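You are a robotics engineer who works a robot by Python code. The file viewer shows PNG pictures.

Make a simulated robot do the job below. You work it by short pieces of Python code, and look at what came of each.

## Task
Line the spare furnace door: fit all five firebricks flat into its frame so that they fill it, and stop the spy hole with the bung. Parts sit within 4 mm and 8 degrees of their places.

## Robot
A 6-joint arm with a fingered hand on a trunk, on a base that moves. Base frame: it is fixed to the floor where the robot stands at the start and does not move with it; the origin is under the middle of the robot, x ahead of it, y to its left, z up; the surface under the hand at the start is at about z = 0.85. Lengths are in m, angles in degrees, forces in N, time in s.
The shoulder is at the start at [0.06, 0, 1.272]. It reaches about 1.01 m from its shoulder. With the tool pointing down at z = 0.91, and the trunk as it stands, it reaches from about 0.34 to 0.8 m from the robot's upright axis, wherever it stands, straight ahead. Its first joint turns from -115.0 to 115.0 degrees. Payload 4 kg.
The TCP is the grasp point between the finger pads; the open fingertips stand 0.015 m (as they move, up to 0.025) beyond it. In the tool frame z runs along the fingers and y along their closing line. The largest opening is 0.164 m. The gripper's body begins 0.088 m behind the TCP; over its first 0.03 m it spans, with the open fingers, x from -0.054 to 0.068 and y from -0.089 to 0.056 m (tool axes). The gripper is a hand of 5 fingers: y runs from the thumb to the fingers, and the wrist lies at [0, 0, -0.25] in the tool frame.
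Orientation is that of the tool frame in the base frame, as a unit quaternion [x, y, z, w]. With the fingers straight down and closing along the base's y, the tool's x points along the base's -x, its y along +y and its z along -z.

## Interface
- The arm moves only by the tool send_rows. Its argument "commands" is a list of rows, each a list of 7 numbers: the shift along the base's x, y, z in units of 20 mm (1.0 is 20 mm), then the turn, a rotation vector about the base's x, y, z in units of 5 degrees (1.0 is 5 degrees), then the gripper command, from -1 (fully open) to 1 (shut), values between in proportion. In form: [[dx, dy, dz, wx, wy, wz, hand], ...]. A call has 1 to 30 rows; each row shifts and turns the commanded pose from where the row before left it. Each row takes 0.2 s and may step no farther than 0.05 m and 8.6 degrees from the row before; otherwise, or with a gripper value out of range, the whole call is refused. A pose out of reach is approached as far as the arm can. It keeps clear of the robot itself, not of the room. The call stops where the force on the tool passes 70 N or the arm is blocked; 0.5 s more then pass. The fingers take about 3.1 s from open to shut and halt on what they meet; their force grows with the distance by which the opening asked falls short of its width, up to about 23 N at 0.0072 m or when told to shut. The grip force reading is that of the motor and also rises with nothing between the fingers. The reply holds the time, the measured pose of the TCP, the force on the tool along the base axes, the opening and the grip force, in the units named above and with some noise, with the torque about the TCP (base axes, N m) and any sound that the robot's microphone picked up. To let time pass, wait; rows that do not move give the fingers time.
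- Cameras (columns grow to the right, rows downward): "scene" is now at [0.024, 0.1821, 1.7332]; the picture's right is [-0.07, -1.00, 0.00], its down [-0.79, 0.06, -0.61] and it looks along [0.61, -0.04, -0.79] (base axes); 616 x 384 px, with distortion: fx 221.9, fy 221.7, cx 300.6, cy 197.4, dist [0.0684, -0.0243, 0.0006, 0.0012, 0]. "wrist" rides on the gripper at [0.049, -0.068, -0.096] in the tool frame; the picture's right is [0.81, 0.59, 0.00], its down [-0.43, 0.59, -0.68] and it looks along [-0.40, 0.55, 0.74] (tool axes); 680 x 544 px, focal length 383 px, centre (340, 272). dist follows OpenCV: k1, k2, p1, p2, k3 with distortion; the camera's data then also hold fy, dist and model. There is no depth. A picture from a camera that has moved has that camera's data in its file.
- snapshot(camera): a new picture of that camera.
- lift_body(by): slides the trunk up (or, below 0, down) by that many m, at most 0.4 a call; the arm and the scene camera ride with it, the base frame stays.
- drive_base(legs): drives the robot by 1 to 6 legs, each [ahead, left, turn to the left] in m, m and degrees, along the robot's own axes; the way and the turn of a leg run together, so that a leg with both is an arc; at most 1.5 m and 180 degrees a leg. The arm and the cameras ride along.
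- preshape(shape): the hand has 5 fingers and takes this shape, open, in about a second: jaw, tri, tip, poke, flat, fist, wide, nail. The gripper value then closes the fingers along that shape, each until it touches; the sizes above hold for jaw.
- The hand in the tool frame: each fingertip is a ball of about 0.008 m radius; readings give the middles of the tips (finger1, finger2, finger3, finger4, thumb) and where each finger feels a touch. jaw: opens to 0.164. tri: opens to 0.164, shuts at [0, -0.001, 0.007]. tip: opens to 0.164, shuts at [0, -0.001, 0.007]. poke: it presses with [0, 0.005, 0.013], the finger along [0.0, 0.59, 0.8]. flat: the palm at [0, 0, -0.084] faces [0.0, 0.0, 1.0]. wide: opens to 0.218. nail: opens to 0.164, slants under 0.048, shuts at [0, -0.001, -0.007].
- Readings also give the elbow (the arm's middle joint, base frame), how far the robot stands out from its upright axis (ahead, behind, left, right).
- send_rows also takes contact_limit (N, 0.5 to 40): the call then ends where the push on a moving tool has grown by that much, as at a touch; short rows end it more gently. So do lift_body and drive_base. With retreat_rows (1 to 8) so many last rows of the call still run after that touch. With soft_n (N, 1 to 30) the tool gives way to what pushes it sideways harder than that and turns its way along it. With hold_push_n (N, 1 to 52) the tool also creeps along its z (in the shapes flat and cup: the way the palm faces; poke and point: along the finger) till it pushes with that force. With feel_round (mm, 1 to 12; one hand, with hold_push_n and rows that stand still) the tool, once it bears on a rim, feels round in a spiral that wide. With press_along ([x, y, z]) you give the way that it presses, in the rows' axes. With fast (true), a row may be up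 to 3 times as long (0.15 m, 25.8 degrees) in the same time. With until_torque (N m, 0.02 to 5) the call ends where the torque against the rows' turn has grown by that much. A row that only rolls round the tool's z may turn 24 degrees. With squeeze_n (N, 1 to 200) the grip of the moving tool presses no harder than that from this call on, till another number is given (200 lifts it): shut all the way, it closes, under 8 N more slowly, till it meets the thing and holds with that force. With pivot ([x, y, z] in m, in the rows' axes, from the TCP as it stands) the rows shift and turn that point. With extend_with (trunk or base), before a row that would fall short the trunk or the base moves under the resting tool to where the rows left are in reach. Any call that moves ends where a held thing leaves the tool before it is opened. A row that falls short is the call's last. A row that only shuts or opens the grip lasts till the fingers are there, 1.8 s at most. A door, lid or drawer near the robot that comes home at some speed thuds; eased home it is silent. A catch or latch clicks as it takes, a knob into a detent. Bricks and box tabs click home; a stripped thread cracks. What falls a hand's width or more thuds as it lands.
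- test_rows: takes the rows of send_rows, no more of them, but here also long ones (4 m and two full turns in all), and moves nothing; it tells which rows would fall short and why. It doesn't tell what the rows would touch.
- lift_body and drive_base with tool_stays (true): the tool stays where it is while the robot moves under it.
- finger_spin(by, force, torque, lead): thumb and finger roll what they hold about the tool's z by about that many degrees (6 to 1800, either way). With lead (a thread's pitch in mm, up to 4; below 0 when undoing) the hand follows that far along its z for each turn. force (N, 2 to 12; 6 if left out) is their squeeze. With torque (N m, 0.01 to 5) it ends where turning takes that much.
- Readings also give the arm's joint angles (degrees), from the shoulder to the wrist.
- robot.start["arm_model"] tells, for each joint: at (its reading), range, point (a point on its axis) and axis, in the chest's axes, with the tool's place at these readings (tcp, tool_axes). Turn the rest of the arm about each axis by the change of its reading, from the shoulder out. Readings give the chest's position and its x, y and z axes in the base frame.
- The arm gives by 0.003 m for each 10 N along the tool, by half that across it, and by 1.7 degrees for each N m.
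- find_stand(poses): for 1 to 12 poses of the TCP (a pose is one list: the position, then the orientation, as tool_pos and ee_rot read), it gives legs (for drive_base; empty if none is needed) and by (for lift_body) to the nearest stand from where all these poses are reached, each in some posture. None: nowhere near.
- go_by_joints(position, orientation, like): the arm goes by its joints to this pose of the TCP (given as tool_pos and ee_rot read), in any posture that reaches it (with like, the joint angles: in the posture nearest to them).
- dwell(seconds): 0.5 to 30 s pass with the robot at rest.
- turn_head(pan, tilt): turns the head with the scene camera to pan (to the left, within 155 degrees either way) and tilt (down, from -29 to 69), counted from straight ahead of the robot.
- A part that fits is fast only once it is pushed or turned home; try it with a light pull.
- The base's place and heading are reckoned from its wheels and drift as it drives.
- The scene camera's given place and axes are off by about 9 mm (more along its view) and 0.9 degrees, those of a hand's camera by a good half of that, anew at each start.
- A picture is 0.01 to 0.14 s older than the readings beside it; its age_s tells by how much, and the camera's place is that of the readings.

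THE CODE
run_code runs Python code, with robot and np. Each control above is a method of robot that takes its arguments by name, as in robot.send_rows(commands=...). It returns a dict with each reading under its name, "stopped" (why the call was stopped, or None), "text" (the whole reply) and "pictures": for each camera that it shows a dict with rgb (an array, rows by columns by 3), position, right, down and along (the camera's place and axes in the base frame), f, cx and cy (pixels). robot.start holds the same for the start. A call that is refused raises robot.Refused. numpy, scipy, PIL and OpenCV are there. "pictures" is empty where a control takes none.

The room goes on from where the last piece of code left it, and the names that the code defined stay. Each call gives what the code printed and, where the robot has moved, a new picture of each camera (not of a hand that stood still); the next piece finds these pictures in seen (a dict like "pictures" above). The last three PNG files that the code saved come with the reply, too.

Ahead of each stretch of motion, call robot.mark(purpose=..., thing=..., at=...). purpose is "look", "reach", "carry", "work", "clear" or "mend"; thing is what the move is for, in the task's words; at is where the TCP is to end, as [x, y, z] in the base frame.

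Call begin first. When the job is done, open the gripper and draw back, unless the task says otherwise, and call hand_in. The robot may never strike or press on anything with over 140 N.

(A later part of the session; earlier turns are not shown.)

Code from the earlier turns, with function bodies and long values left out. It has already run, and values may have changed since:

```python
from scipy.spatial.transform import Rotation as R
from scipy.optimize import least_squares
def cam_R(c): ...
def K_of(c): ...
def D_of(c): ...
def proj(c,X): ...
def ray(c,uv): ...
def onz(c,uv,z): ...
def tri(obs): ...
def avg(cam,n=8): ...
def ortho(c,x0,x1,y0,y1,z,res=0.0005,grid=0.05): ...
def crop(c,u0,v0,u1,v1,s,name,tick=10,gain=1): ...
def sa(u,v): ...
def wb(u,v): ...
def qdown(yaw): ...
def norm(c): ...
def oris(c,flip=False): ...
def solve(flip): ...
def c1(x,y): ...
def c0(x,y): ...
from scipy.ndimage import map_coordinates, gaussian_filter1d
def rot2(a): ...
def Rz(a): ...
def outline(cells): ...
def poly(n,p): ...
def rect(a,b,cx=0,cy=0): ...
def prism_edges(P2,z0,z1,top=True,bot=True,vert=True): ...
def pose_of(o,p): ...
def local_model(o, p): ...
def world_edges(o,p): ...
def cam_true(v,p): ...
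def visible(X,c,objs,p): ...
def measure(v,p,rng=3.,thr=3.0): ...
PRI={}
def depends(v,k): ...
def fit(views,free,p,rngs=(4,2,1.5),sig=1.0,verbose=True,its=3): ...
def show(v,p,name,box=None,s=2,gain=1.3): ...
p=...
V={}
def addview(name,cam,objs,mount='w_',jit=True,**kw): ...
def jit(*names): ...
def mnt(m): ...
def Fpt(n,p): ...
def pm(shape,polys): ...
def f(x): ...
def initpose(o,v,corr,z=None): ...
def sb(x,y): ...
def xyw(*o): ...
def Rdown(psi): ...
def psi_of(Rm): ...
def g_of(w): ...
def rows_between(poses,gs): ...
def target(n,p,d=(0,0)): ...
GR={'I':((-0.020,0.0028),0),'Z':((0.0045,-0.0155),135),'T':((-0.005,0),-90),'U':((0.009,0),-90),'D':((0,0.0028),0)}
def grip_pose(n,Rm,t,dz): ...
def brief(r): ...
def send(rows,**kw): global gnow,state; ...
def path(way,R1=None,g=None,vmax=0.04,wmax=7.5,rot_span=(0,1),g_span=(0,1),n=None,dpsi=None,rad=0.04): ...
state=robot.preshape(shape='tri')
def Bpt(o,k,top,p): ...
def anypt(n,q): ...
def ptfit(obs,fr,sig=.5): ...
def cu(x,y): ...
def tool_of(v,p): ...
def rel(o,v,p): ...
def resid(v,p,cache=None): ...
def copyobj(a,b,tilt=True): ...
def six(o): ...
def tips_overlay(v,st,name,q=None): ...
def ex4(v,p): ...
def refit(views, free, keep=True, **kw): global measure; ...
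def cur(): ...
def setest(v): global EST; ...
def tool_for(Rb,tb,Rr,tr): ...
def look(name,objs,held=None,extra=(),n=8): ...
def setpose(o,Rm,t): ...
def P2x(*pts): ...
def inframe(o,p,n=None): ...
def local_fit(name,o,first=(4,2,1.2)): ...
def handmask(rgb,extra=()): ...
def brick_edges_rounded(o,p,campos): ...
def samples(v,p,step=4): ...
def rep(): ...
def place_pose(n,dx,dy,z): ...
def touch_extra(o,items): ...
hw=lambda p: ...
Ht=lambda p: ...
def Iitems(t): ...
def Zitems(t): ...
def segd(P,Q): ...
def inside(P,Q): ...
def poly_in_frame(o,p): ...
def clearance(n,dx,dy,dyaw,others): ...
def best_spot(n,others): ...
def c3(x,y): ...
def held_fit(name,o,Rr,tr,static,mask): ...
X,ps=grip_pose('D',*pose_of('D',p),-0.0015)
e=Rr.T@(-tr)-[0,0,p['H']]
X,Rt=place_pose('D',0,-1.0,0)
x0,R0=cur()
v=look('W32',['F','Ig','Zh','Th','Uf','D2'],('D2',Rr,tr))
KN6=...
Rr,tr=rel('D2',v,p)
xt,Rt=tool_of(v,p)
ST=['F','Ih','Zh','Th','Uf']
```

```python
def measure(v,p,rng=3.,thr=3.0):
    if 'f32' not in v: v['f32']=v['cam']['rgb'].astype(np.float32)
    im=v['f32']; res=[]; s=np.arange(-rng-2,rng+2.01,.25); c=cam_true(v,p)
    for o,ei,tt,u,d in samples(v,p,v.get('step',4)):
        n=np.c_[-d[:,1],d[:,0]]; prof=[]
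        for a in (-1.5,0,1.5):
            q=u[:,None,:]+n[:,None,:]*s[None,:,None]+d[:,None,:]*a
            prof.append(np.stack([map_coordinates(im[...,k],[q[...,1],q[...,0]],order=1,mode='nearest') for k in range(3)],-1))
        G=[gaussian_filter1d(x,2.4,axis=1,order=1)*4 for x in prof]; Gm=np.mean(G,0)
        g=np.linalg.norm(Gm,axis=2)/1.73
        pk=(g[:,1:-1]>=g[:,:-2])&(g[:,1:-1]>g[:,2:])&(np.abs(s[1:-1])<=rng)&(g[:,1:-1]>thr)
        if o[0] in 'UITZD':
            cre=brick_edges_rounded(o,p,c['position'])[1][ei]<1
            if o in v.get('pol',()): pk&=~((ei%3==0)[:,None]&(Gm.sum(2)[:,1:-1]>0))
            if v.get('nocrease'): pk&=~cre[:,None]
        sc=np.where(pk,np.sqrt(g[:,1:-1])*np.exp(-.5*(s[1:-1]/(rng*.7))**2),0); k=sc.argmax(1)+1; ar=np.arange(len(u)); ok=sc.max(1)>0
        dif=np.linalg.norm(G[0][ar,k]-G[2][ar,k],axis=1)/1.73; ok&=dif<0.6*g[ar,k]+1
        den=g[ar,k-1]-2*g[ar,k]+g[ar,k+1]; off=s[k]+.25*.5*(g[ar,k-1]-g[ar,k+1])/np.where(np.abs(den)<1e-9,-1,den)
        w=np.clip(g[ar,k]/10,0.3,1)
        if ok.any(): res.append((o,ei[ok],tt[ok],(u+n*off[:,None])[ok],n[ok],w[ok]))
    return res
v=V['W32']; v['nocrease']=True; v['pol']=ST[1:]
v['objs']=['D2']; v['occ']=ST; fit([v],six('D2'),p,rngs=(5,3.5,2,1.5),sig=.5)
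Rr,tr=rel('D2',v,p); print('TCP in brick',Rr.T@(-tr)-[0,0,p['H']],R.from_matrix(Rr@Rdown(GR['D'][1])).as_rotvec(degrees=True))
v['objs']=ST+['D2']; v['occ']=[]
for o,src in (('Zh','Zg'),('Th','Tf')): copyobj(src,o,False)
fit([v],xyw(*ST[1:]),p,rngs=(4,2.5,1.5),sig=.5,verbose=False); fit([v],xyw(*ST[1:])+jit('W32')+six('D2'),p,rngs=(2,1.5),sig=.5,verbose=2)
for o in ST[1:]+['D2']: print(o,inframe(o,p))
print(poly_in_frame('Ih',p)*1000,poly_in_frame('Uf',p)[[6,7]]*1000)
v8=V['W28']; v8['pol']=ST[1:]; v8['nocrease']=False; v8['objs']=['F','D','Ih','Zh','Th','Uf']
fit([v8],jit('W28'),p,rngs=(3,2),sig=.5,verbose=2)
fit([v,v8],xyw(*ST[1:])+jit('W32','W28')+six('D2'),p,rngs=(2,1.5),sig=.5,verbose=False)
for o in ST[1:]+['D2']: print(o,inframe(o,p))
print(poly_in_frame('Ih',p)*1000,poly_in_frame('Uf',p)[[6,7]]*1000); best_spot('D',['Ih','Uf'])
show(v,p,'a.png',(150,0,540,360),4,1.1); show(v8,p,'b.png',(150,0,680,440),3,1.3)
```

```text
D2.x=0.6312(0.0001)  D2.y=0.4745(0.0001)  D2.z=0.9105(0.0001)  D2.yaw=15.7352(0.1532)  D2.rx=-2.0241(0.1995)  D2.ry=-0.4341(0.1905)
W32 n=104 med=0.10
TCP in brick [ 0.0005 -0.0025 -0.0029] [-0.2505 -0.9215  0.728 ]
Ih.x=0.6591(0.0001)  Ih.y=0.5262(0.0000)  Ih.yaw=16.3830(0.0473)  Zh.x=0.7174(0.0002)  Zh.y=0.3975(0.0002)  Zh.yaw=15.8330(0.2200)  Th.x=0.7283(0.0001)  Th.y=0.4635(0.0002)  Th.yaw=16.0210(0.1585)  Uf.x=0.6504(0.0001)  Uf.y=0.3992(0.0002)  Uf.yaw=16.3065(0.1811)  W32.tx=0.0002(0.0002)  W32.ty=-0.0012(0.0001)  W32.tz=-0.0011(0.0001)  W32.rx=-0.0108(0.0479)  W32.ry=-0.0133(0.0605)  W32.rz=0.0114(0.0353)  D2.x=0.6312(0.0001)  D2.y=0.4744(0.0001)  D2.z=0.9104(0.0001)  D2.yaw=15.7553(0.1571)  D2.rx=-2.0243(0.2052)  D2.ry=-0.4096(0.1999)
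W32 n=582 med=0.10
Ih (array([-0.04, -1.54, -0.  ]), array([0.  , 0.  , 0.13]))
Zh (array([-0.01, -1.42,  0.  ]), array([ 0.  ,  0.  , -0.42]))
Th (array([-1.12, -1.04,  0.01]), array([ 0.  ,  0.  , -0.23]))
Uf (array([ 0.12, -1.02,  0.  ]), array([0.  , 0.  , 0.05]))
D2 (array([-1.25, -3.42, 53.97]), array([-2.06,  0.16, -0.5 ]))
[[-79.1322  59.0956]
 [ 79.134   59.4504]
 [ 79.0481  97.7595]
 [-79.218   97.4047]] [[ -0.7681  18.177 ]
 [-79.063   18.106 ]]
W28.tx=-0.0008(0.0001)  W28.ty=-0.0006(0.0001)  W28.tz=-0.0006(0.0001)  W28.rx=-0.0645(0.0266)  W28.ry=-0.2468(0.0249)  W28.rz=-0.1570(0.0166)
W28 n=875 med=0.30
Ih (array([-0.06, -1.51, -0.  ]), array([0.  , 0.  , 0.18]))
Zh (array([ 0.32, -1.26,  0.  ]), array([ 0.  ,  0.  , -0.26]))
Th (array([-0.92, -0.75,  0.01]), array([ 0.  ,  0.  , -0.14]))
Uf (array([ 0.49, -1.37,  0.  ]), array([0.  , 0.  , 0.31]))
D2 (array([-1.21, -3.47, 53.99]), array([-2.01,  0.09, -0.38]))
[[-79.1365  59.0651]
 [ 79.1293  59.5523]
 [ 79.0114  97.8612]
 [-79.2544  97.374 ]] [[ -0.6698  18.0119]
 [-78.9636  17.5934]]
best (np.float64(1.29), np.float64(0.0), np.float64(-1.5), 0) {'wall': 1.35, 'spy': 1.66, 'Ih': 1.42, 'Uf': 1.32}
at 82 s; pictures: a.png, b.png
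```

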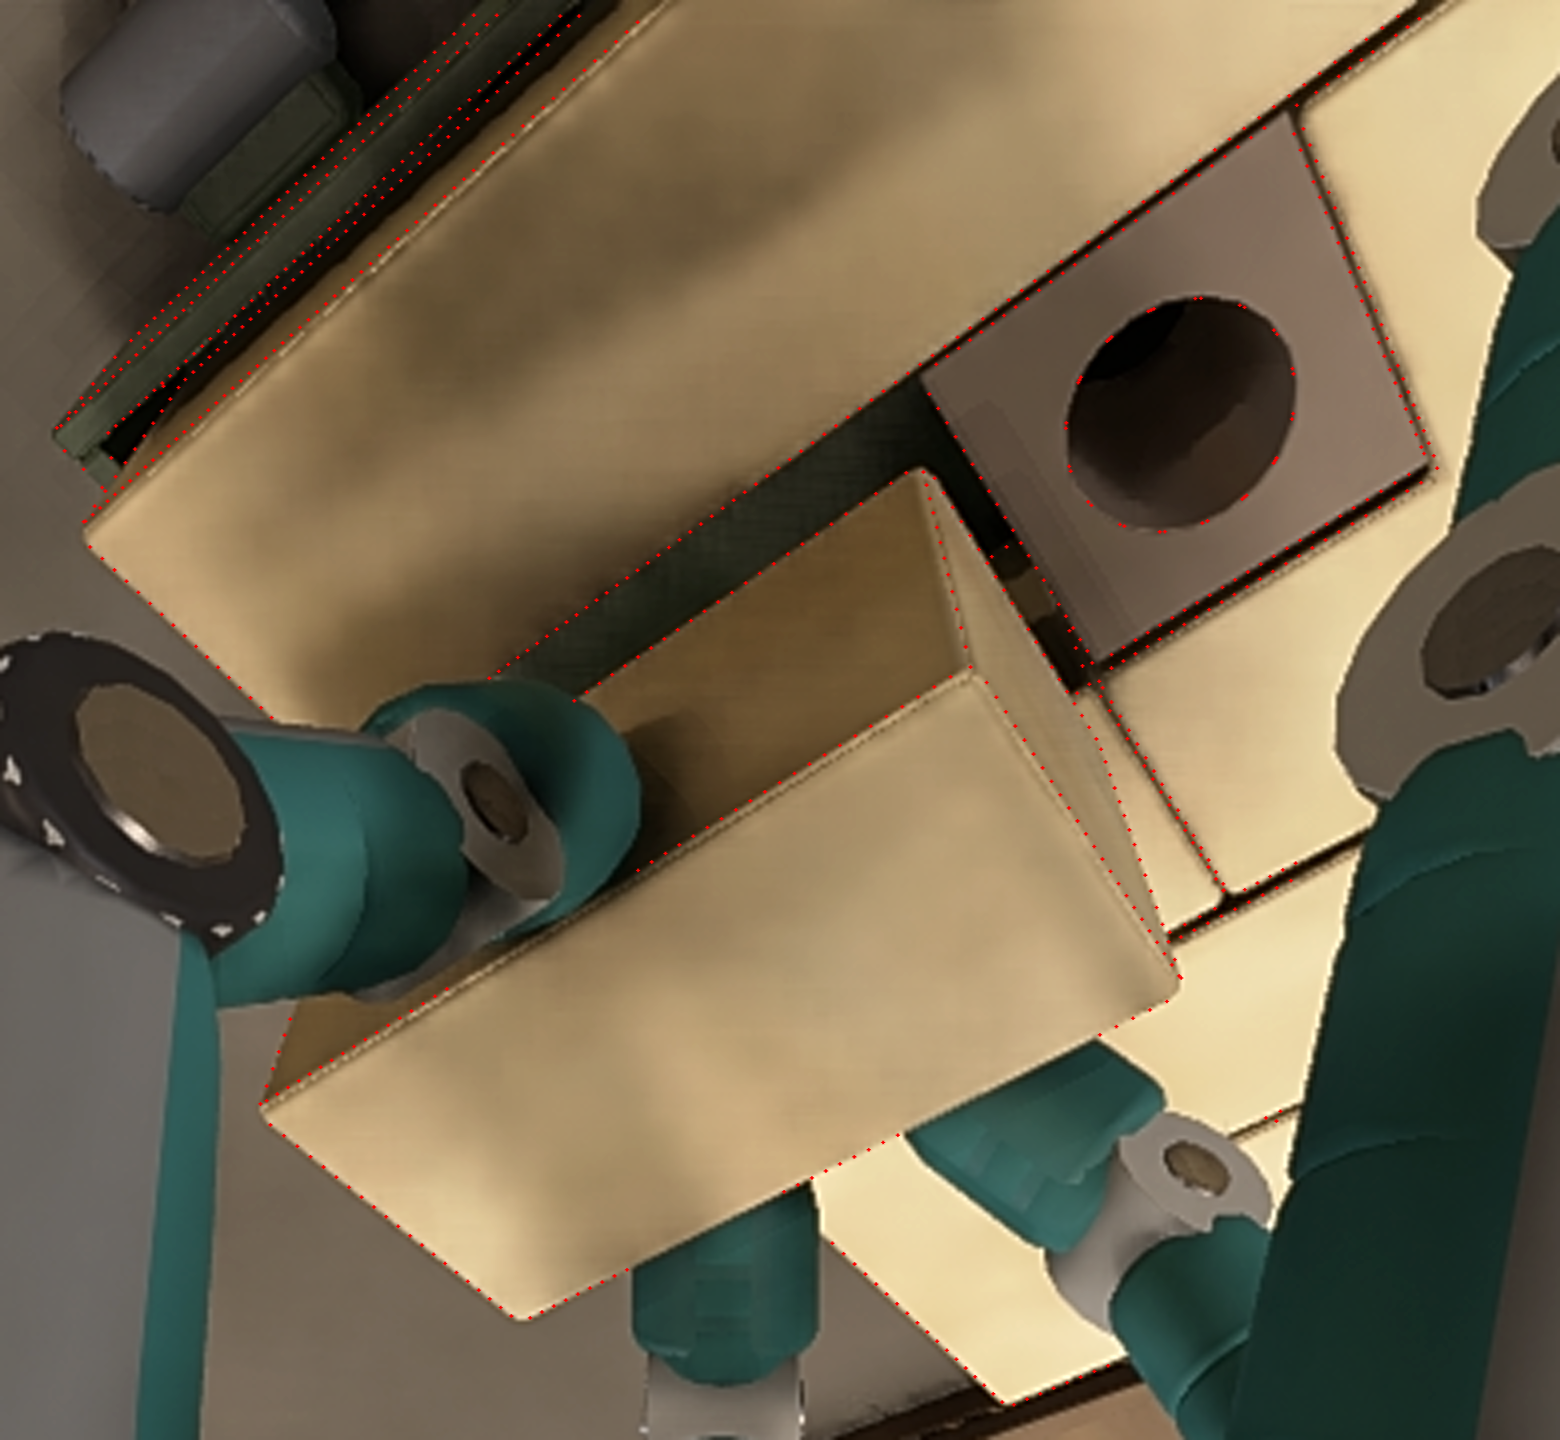

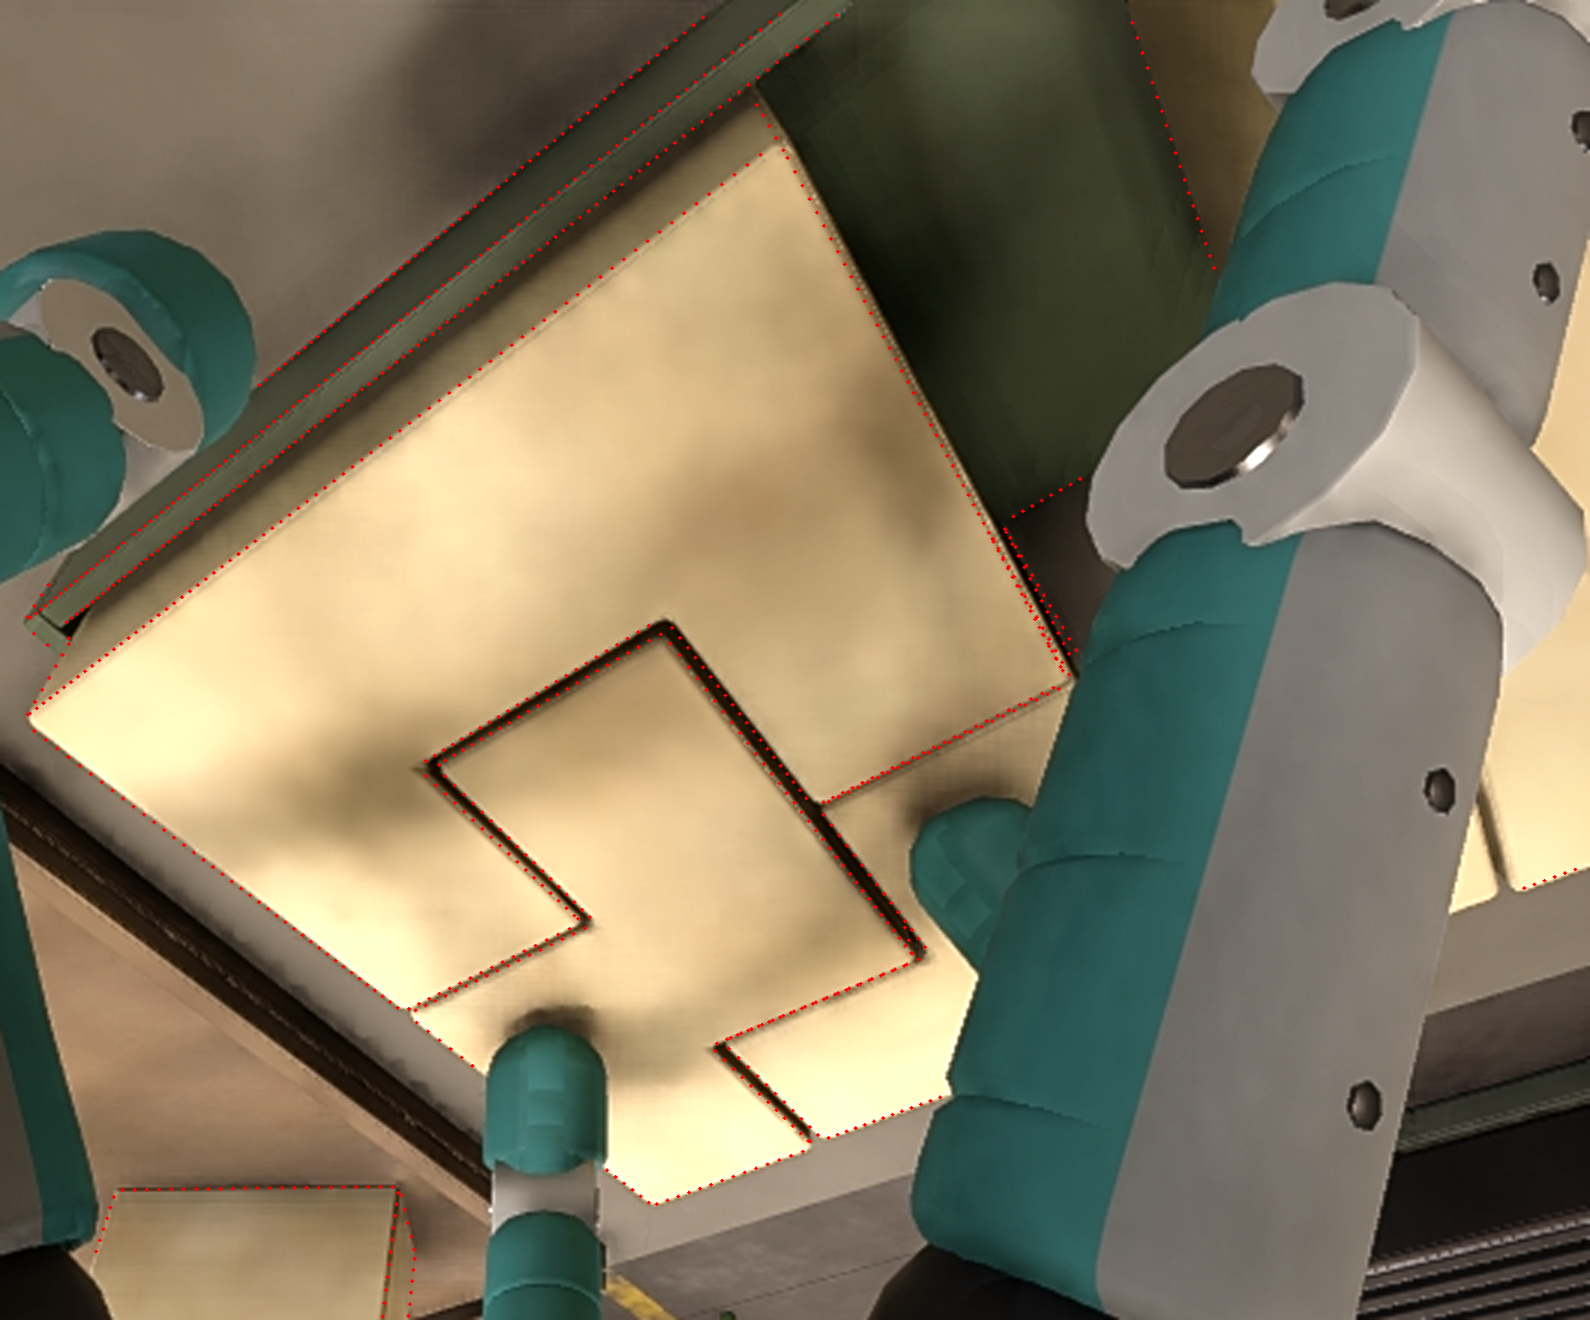

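```python
setest('W32'); Rr,tr=rel('D2',V['W32'],p); x0,R0=cur()
poses=[(x0,R0)]+[place_pose('D',0.1,-1.2,z) for z in (50.5,47.5)]
r=send(rows_between(poses,[1.]*2),contact_limit=2.5)
def held_fit(name,o,Rr,tr,static,mask):
    v=look(name,[o],(o,Rr,tr),mask); v['nocrease']=True; v['pol']=[s for s in static if s!='F']
    v['occ']=static; fit([v],six(o),p,rngs=(3,1.5),sig=.5,verbose=False); Rr,tr=rel(o,v,p); v['objs']=list(static); v['occ']=[o]
    for a in 'xyz': PRI[name+'.t'+a]=(0,.0015)
    fit([v],jit(name),p,rngs=(6,4,2.5,1.5),sig=.5,verbose=False); xt,Rt=tool_of(v,p); setpose(o,Rt@Rr,xt+Rt@tr); v['objs']+=[o]; v['occ']=[]
    return (v,*local_fit(name,o,(1.5,)))
v,Rr,tr=held_fit('W33','D3',Rr,tr,ST,KN6)
show(v,p,'a.png',(150,0,540,360),4,1.1)
```

```text
stopped=None clock=83.0 tool_pos=[0.631, 0.4775, 0.945] ft_force=[-0.6, 0.0, -1.4] ft_torque=[0.01, 0.02, 0.01] grip_width=0.0421 grasp_force=23.1 psi=-162.98 tilt [0.76 0.35]
    fingertips: [[0.0987, -0.0321, 0.0008], [0.0148, 0.023, 0.005], [-0.0165, 0.0223, 0.0051], [-0.0893, -0.0289, 0.0052], [-0.0002, -0.0257, 0.006]]
    touch: [-, [0.0148, 0.0162, 0.0052], [-0.0161, 0.0168, 0.0047], -, [0.0004, -0.0213, 0.0063]]
    joint angles: [-25.5, 48.7, 0.0, 90.2, -0.3, 40.1, 113.1]
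    joints allow a turn about the tool's z of: [60.0, -280.0]
W33.tx=-0.0002(0.0001)  W33.ty=-0.0011(0.0001)  W33.tz=0.0004(0.0001)  W33.rx=0.1147(0.0315)  W33.ry=-0.0629(0.0438)  W33.rz=0.1037(0.0185)  D3.x=0.6318(0.0001)  D3.y=0.4780(0.0001)  D3.z=0.9035(0.0001)  D3.yaw=16.2705(0.1559)  D3.rx=0.4411(0.2409)  D3.ry=0.0224(0.1872)
W33 n=599 med=0.16
D3 vs place (mm,deg) (array([ 0.32, -0.21, 47.03]), array([ 0.43, -0.1 ,  0.02]))
top centre in tool [-0.0004 -0.0024 -0.0029] [ 0.1945 -0.8967  0.9154]
at 83 s; pictures: scene, wrist, a.png
```

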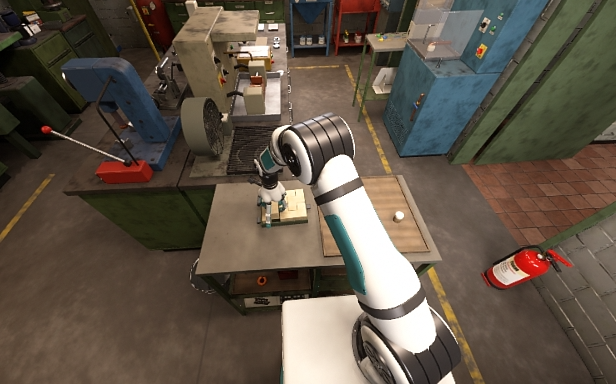

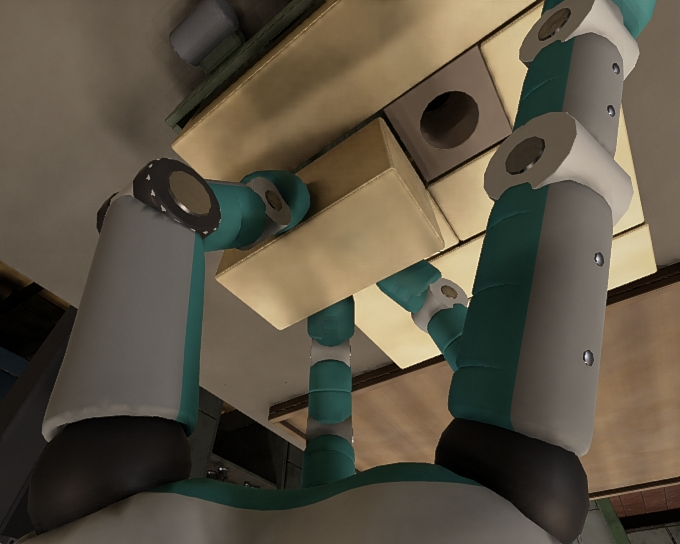

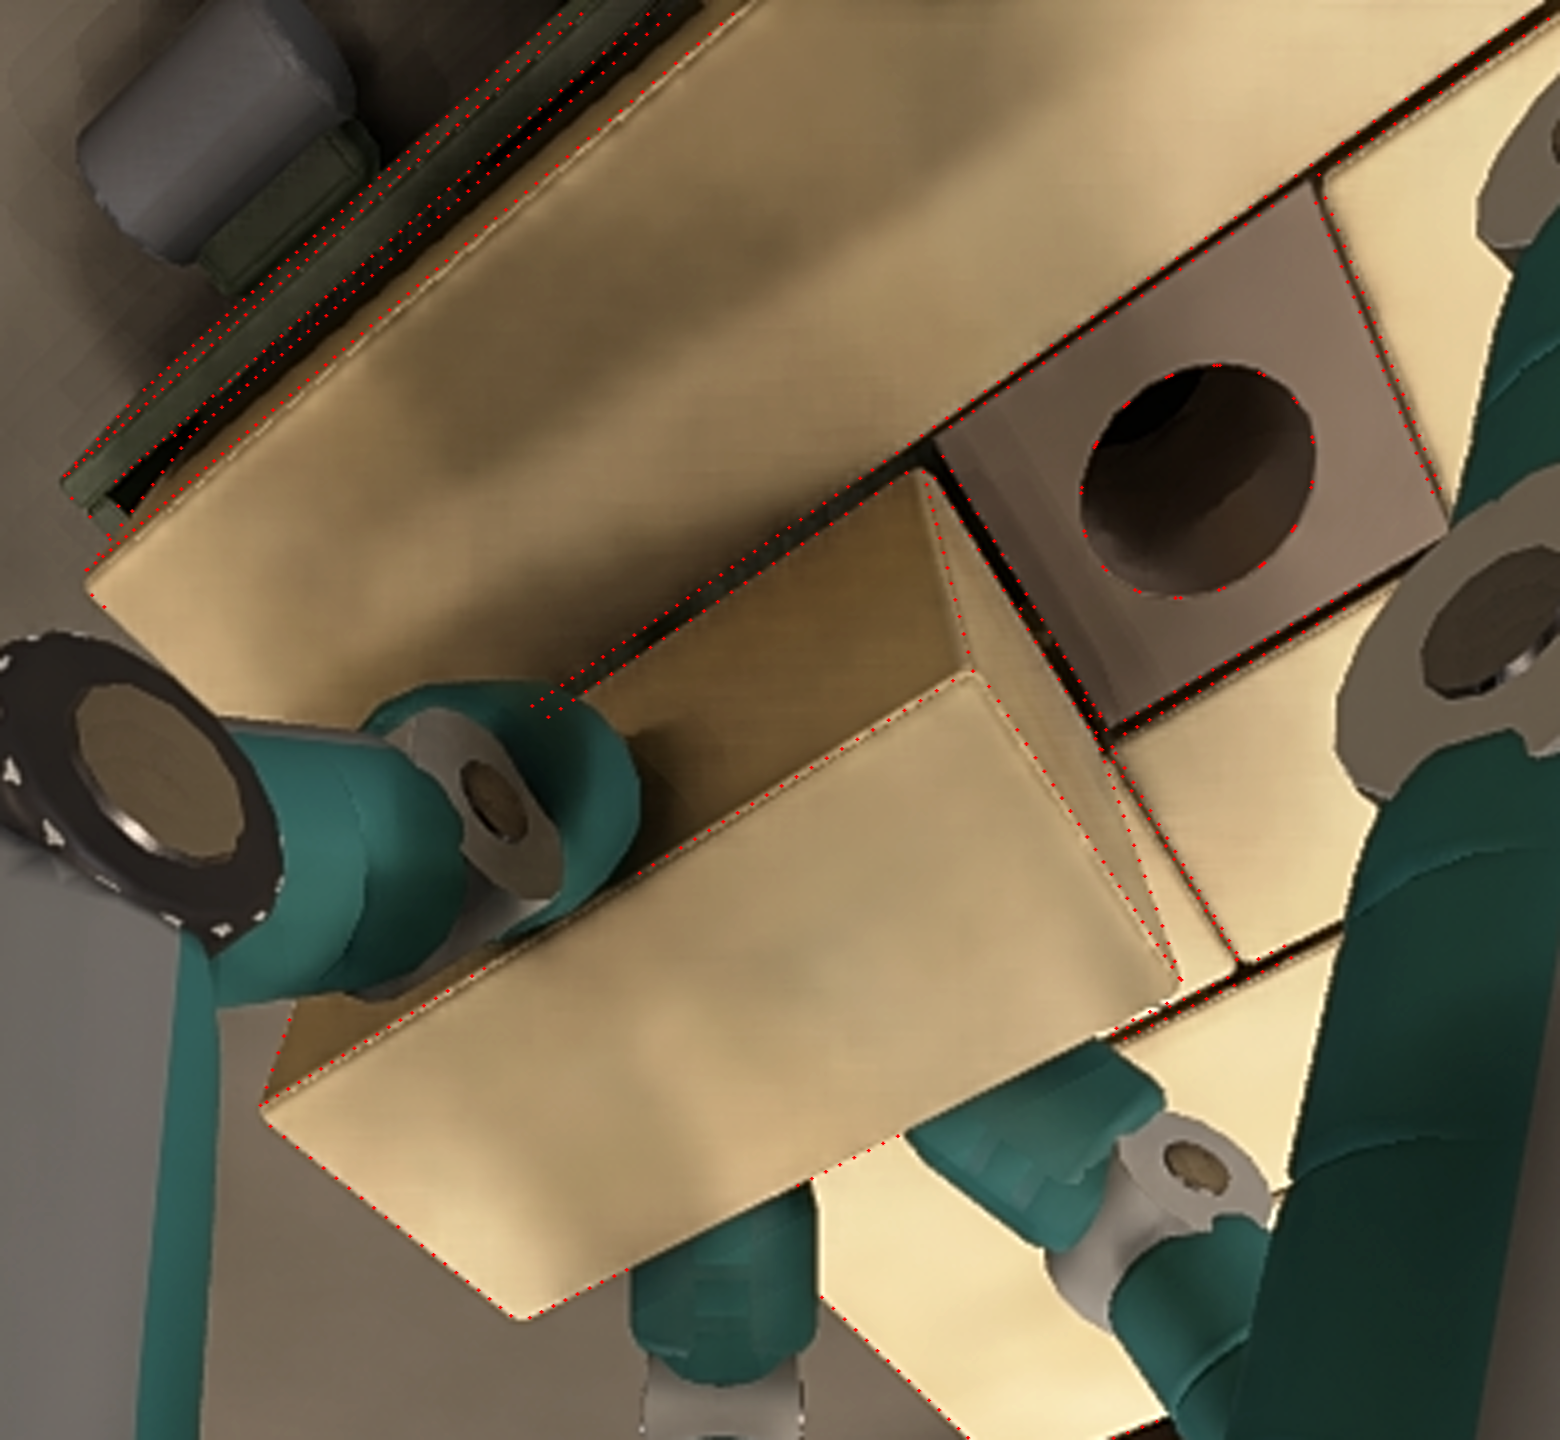

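```python
x0,R0=cur(); Rf=pose_of('F',p)[0]; d=Rf@[-0.0001,-0.0009,0]
poses=[(x0,R0)]+[(x0+d+[0,0,(z-47)/1000],R0) for z in (46.3,43,38,32,26,21,17.5)]
r=send(rows_between(poses,[1.]*7),contact_limit=3.0)
v,Rr,tr=held_fit('W34','D4',Rr,tr,ST,KN6)
show(v,p,'a.png',(150,0,540,360),4,1.1)
```

```text
stopped=stopped in row 7: the force on the tool changed by as much as was asked; the commanded pose now lies on the row's line, as far along as the tool got clock=85.2 tool_pos=[0.6322, 0.4756, 0.9149] ft_force=[1.3, -0.1, 0.2] ft_torque=[0.02, -0.01, -0.01] grip_width=0.0415 grasp_force=22.8 psi=-162.98 tilt [0.74 0.46]
    fingertips: [[0.0987, -0.0321, 0.0008], [0.0149, 0.0221, 0.005], [-0.0158, 0.0203, 0.0056], [-0.0893, -0.0289, 0.0052], [-0.0004, -0.0268, 0.0063]]
    touch: [-, [0.0158, 0.0169, 0.0042], [-0.0154, 0.0157, 0.0056], -, [-0.0001, -0.0223, 0.0063]]
    joint angles: [-25.4, 52.0, 0.0, 89.1, -0.2, 37.9, 112.9]
    joints allow a turn about the tool's z of: [60.0, -280.0]
    stopped in row 7: the force on the tool changed by as much as was asked; the commanded pose now lies on the row's line, as far along as the tool got
W34.tx=0.0024(0.0002)  W34.ty=-0.0014(0.0001)  W34.tz=0.0021(0.0001)  W34.rx=0.4575(0.0350)  W34.ry=0.3866(0.0559)  W34.rz=-0.3714(0.0318)  D4.x=0.6321(0.0003)  D4.y=0.4786(0.0003)  D4.z=0.8766(0.0002)  D4.yaw=16.6824(0.5034)  D4.rx=-0.0591(0.4582)  D4.ry=0.2373(0.7274)
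W34 n=466 med=0.30
D4 vs place (mm,deg) (array([ 0.72,  0.38, 20.15]), array([0.01, 0.24, 0.43]))
top centre in tool [-0.0004 -0.0036 -0.0026] [-0.7634 -0.8357  0.0019]
at 85 s; pictures: scene, wrist, a.png
```

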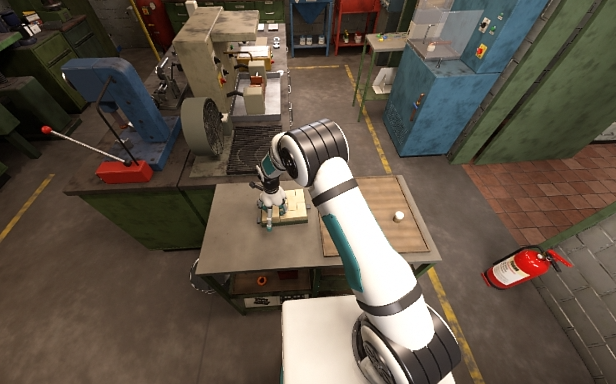

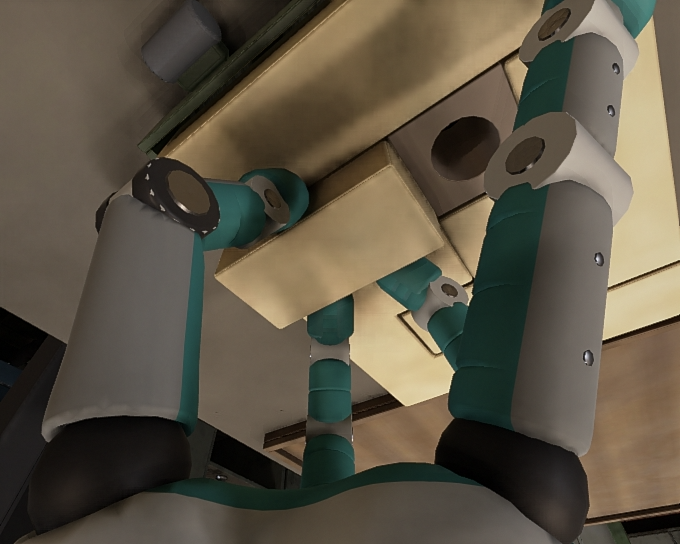

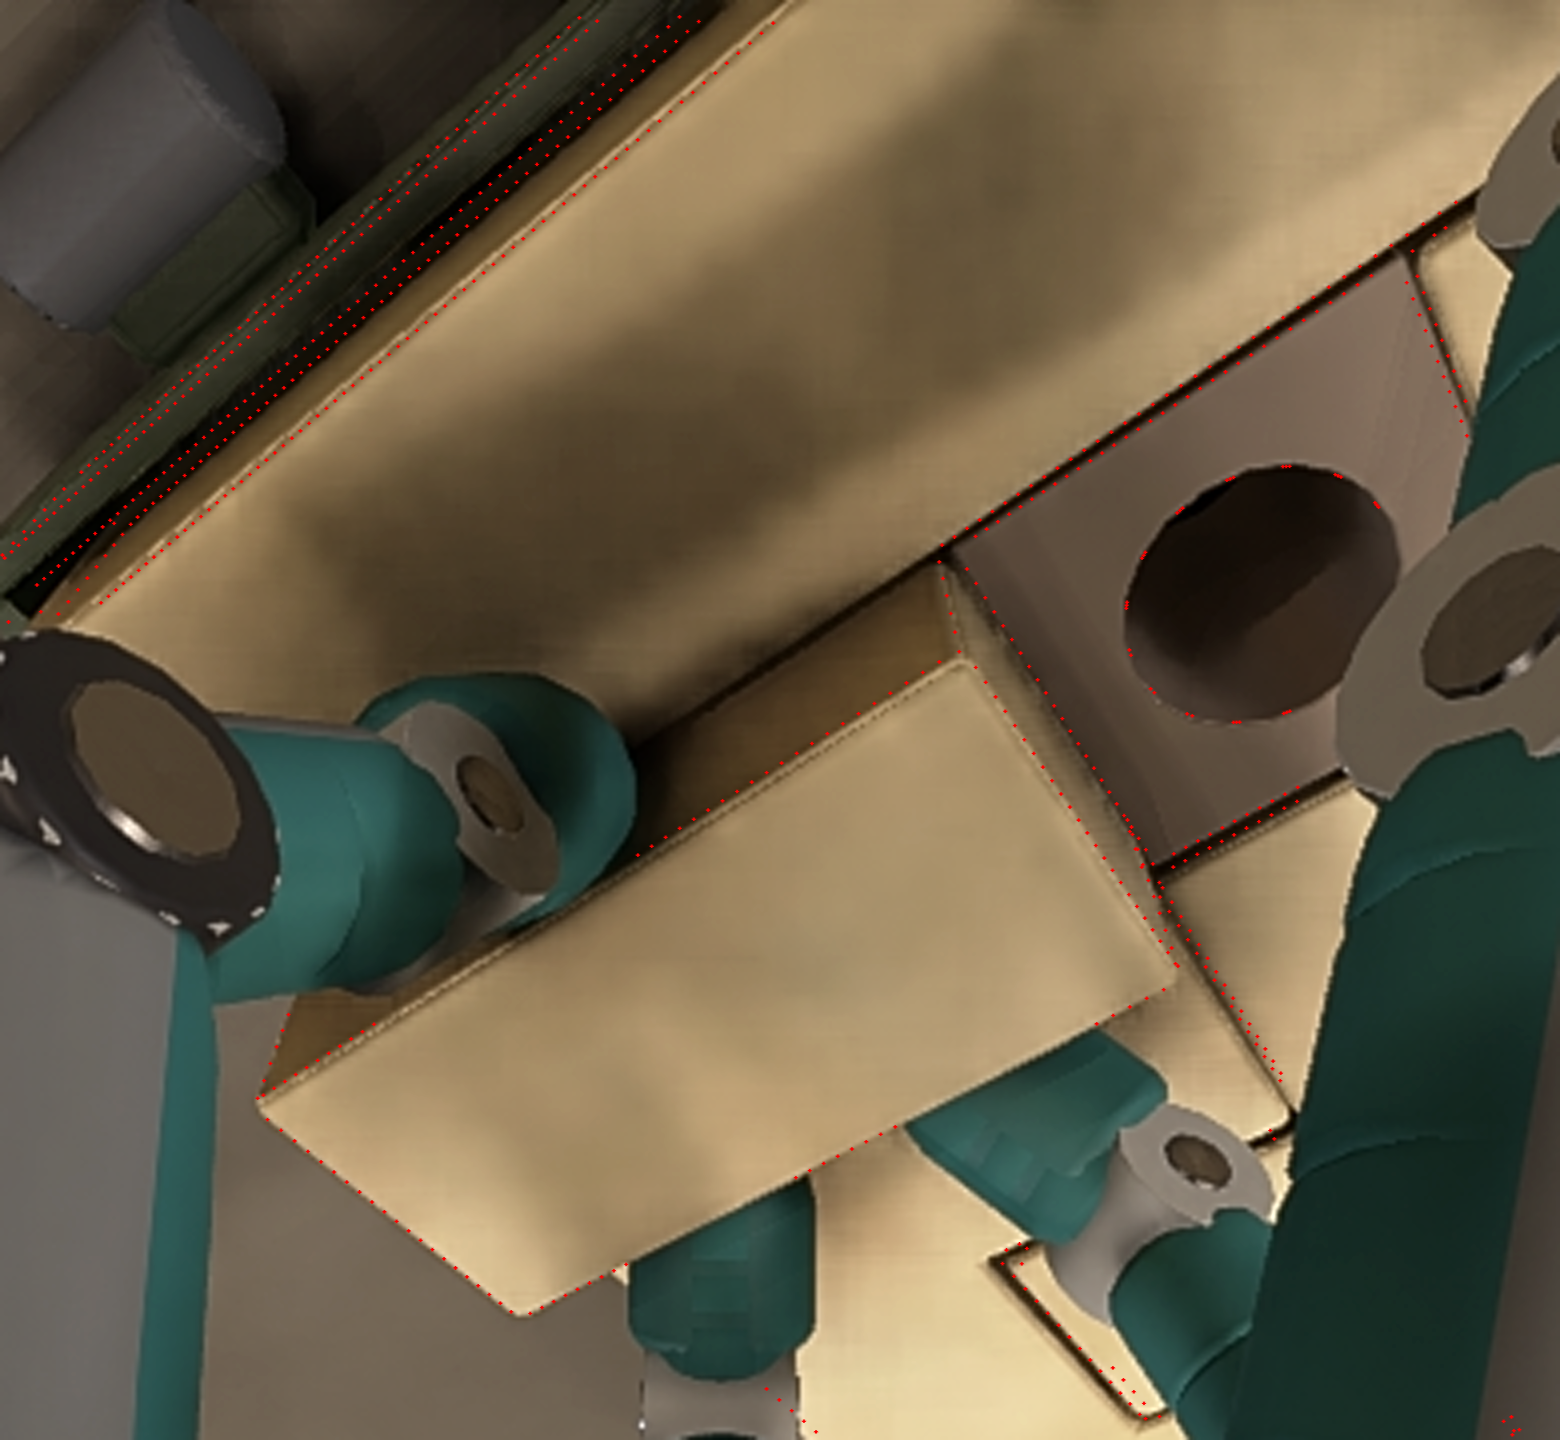

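```python
EST=None; x0,R0=cur(); robot.mark(purpose="clear", thing="small firebrick", at=[float(q) for q in x0+[0,0,.08]])
r=send([[0,0,0.075,0,0,0,g_of(0.048)],[0,0,0,0,0,0,g_of(0.060)]])
setpose('Df',*target('D',p,(0,-0.0012))); del p['Df.rx'],p['Df.ry']
v=look('W35',ST+['Df']); show(v,p,'a.png',(100,0,680,440),2,1.2)
crop(V['W18']['cam'],0,0,150,140,7,'b.png',gain=1.3); crop(V['W29']['cam'],0,300,60,390,10,'c.png',gain=1.3);
```

```text
stopped=None clock=86.8 tool_pos=[0.6323, 0.4754, 0.9176] ft_force=[-0.9, -0.4, 0.0] ft_torque=[0.01, 0.01, -0.03] grip_width=0.0583 grasp_force=0.0 psi=-162.98 tilt [0.87 0.36]
    fingertips: [[0.1048, -0.034, -0.0037], [0.0219, 0.0303, 0.0066], [-0.0217, 0.0303, 0.0061], [-0.1105, -0.0361, -0.0098], [0.0, -0.0375, 0.0065]]
    joint angles: [-25.4, 51.9, 0.0, 89.3, -0.3, 37.9, 113.0]
    joints allow a turn about the tool's z of: [60.0, -280.0]
at 87 s; pictures: scene, wrist, a.png, b.png, c.png
```

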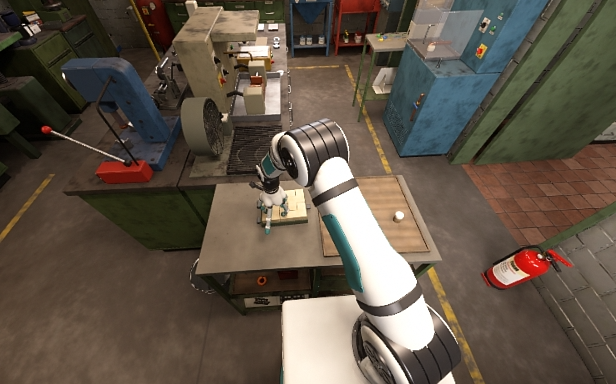

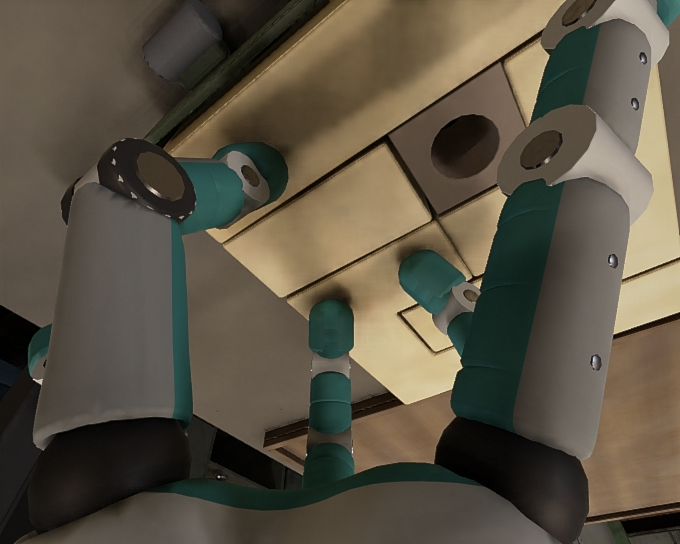

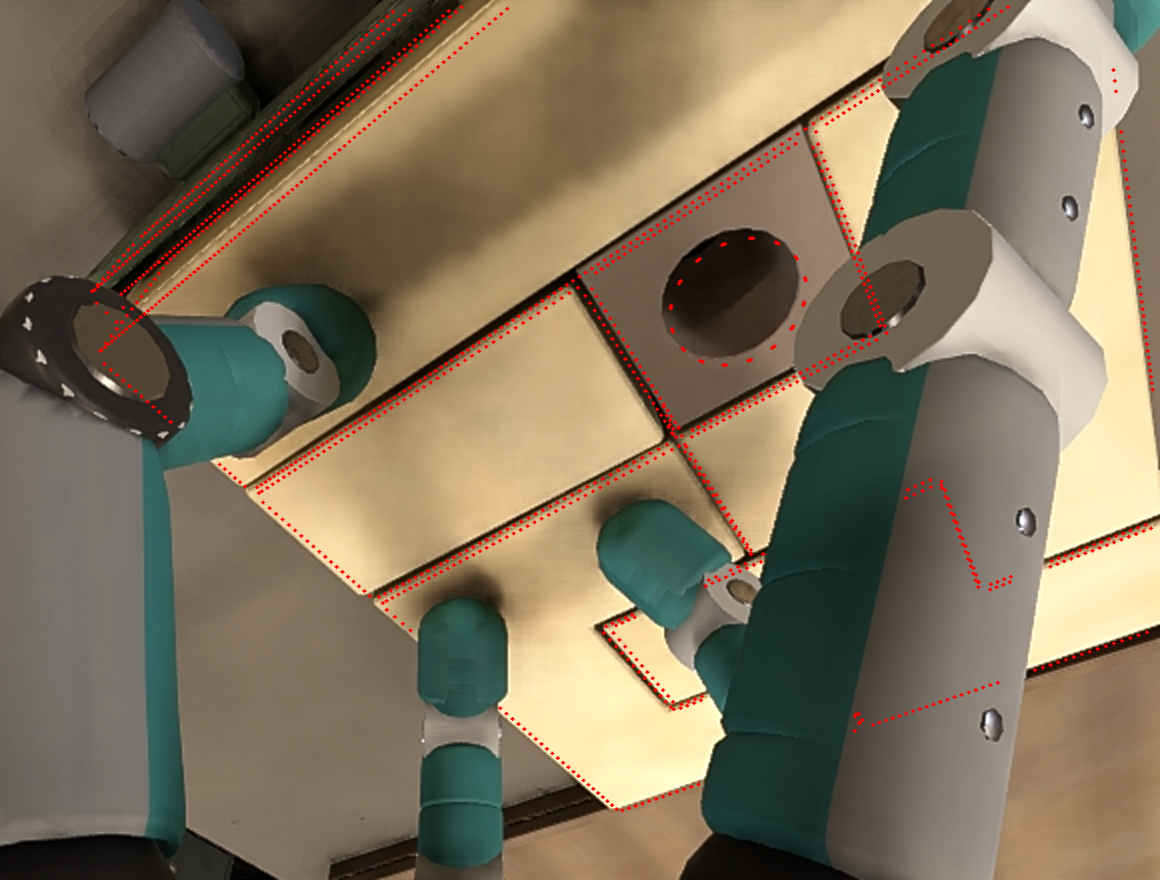

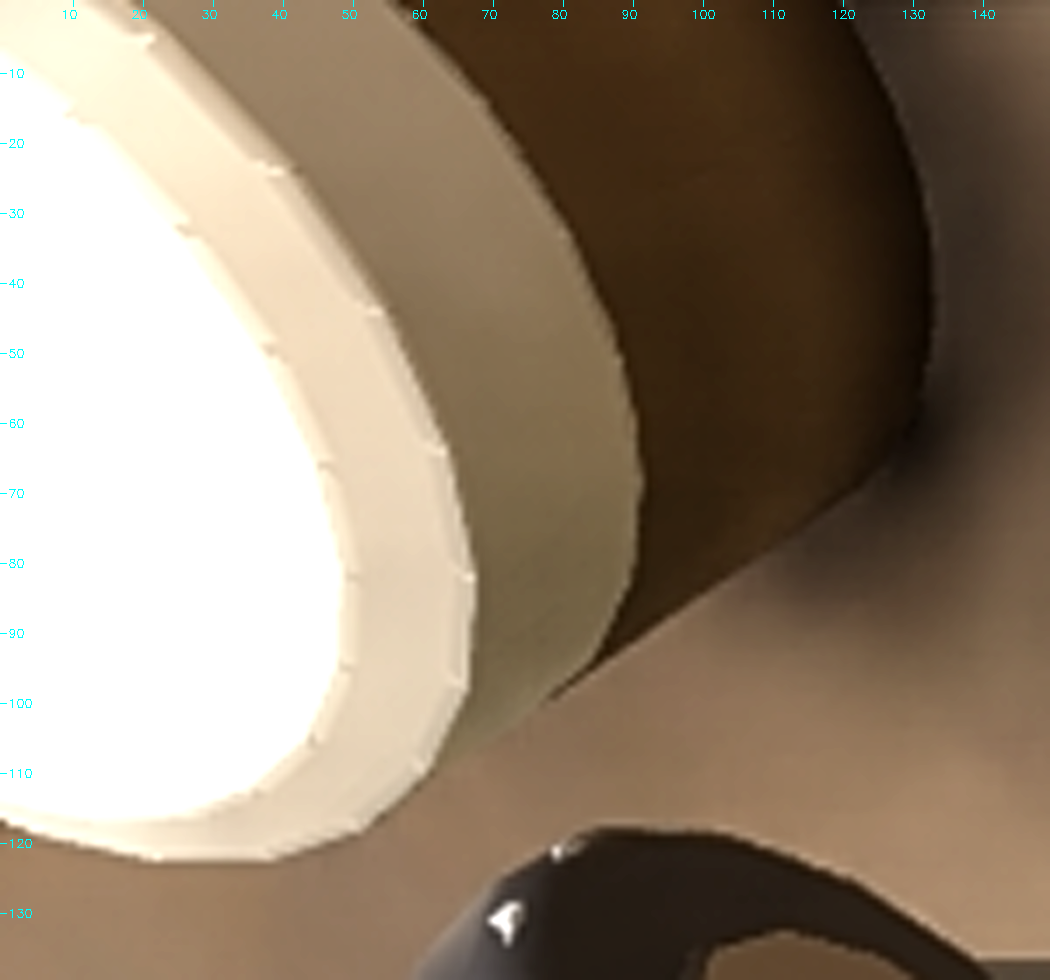

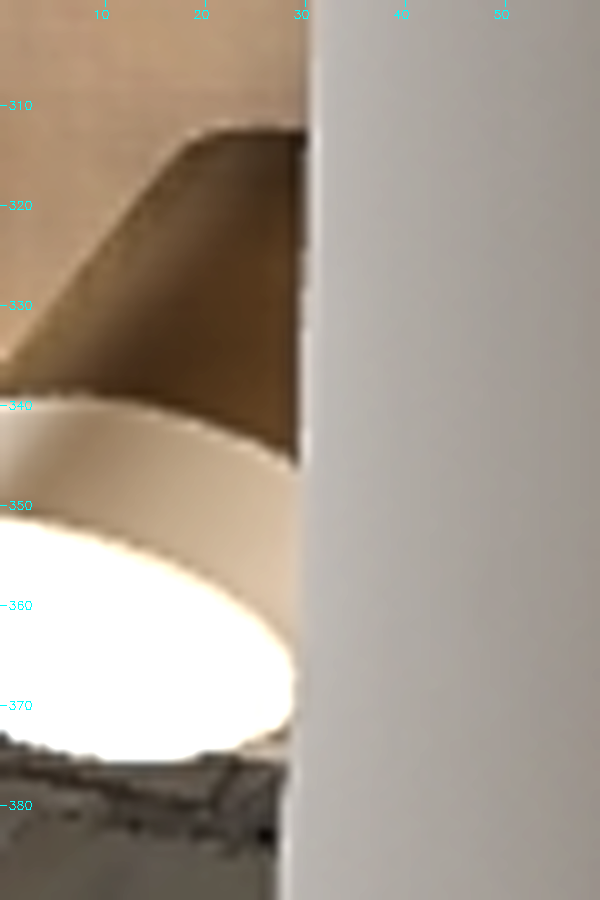

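```python
crop(V['W15']['cam'],80,0,210,50,10,'a.png',gain=1.0); crop(V['W2']['cam'],50,0,180,40,10,'b.png',gain=1.0)
c18=lambda L:[(x/7-.5,y/7-.5) for x,y in L]; c29=lambda L:[(x/10-.5,300+y/10-.5) for x,y in L]
CO=[('W18','top',c18([(72,115),(187,225),(275,347),(328,465),(352,577),(347,668),(315,742),(260,793)])),
('W18','ch',c18([(155,38),(287,172),(385,310),(447,450),(475,578),(468,686),(430,770),(365,830),(270,859),(160,859)])),
('W18','hb',c18([(410,15),(488,105),(570,235),(622,360),(643,480),(633,575),(595,655)])),
('W18','base',c18([(850,30),(905,140),(933,290),(915,420)])),
('W29','hb',c29([(80,395),(200,418),(295,463)])),('W29','ch',c29([(10,518),(150,555),(270,645)])),('W29','top',c29([(150,762),(50,748)])),('W29','base',c29([(250,130),(300,131)])),
('W15','ch',[wb(250,72),wb(280,81),wb(320,68),wb(352,30)])]
def bres(x):
    bx,by,Rh,Rt_,Rb_,z0,z1,z2=x; out=[]
    for n,k,pts in CO:
        Rr_,z={'top':(Rt_,z2),'ch':(Rh,z1),'hb':(Rh,z0),'base':(Rb_,p['ztray'])}[k]
        c=cam_true(V[n],p); a=np.linspace(0,2*np.pi,721); U=proj(c,np.c_[bx+Rr_*np.cos(a),by+Rr_*np.sin(a),np.full(721,z)]); Xp=onz(c,pts,z)
        for q,xp in zip(pts,Xp): out.append(np.linalg.norm(U-q,axis=1).min()*np.sign(np.hypot(xp[0]-bx,xp[1]-by)-Rr_))
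    return out
s=least_squares(bres,[.705,-.06,.017,.014,.017,.89,.90,.903],x_scale=.001,diff_step=1e-4); BG=s.x; print(BG,np.round(s.fun,1))
```

```text
[ 0.7089 -0.0609  0.0166  0.0139  0.0163  0.8898  0.9025  0.9053] [ 0.2  0.7  0.6 -0.1 -0.5 -0.6 -0.4  0.2 -0.6 -0.2 -0.2 -0.6 -0.7 -0.6 -0.4  0.2  0.2  0.2  0.2  0.2 -0.1 -0.2 -0.1 -0.3 -0.4 -0.8 -0.4 -0.2  1.1
 -0.1  0.3  0.2  0.4  0.6 -0.3  0.9  0.6 -0.4 -0.4 -0.8 -0.3 -0.3  6.3]
at 87 s; pictures: a.png, b.png
```

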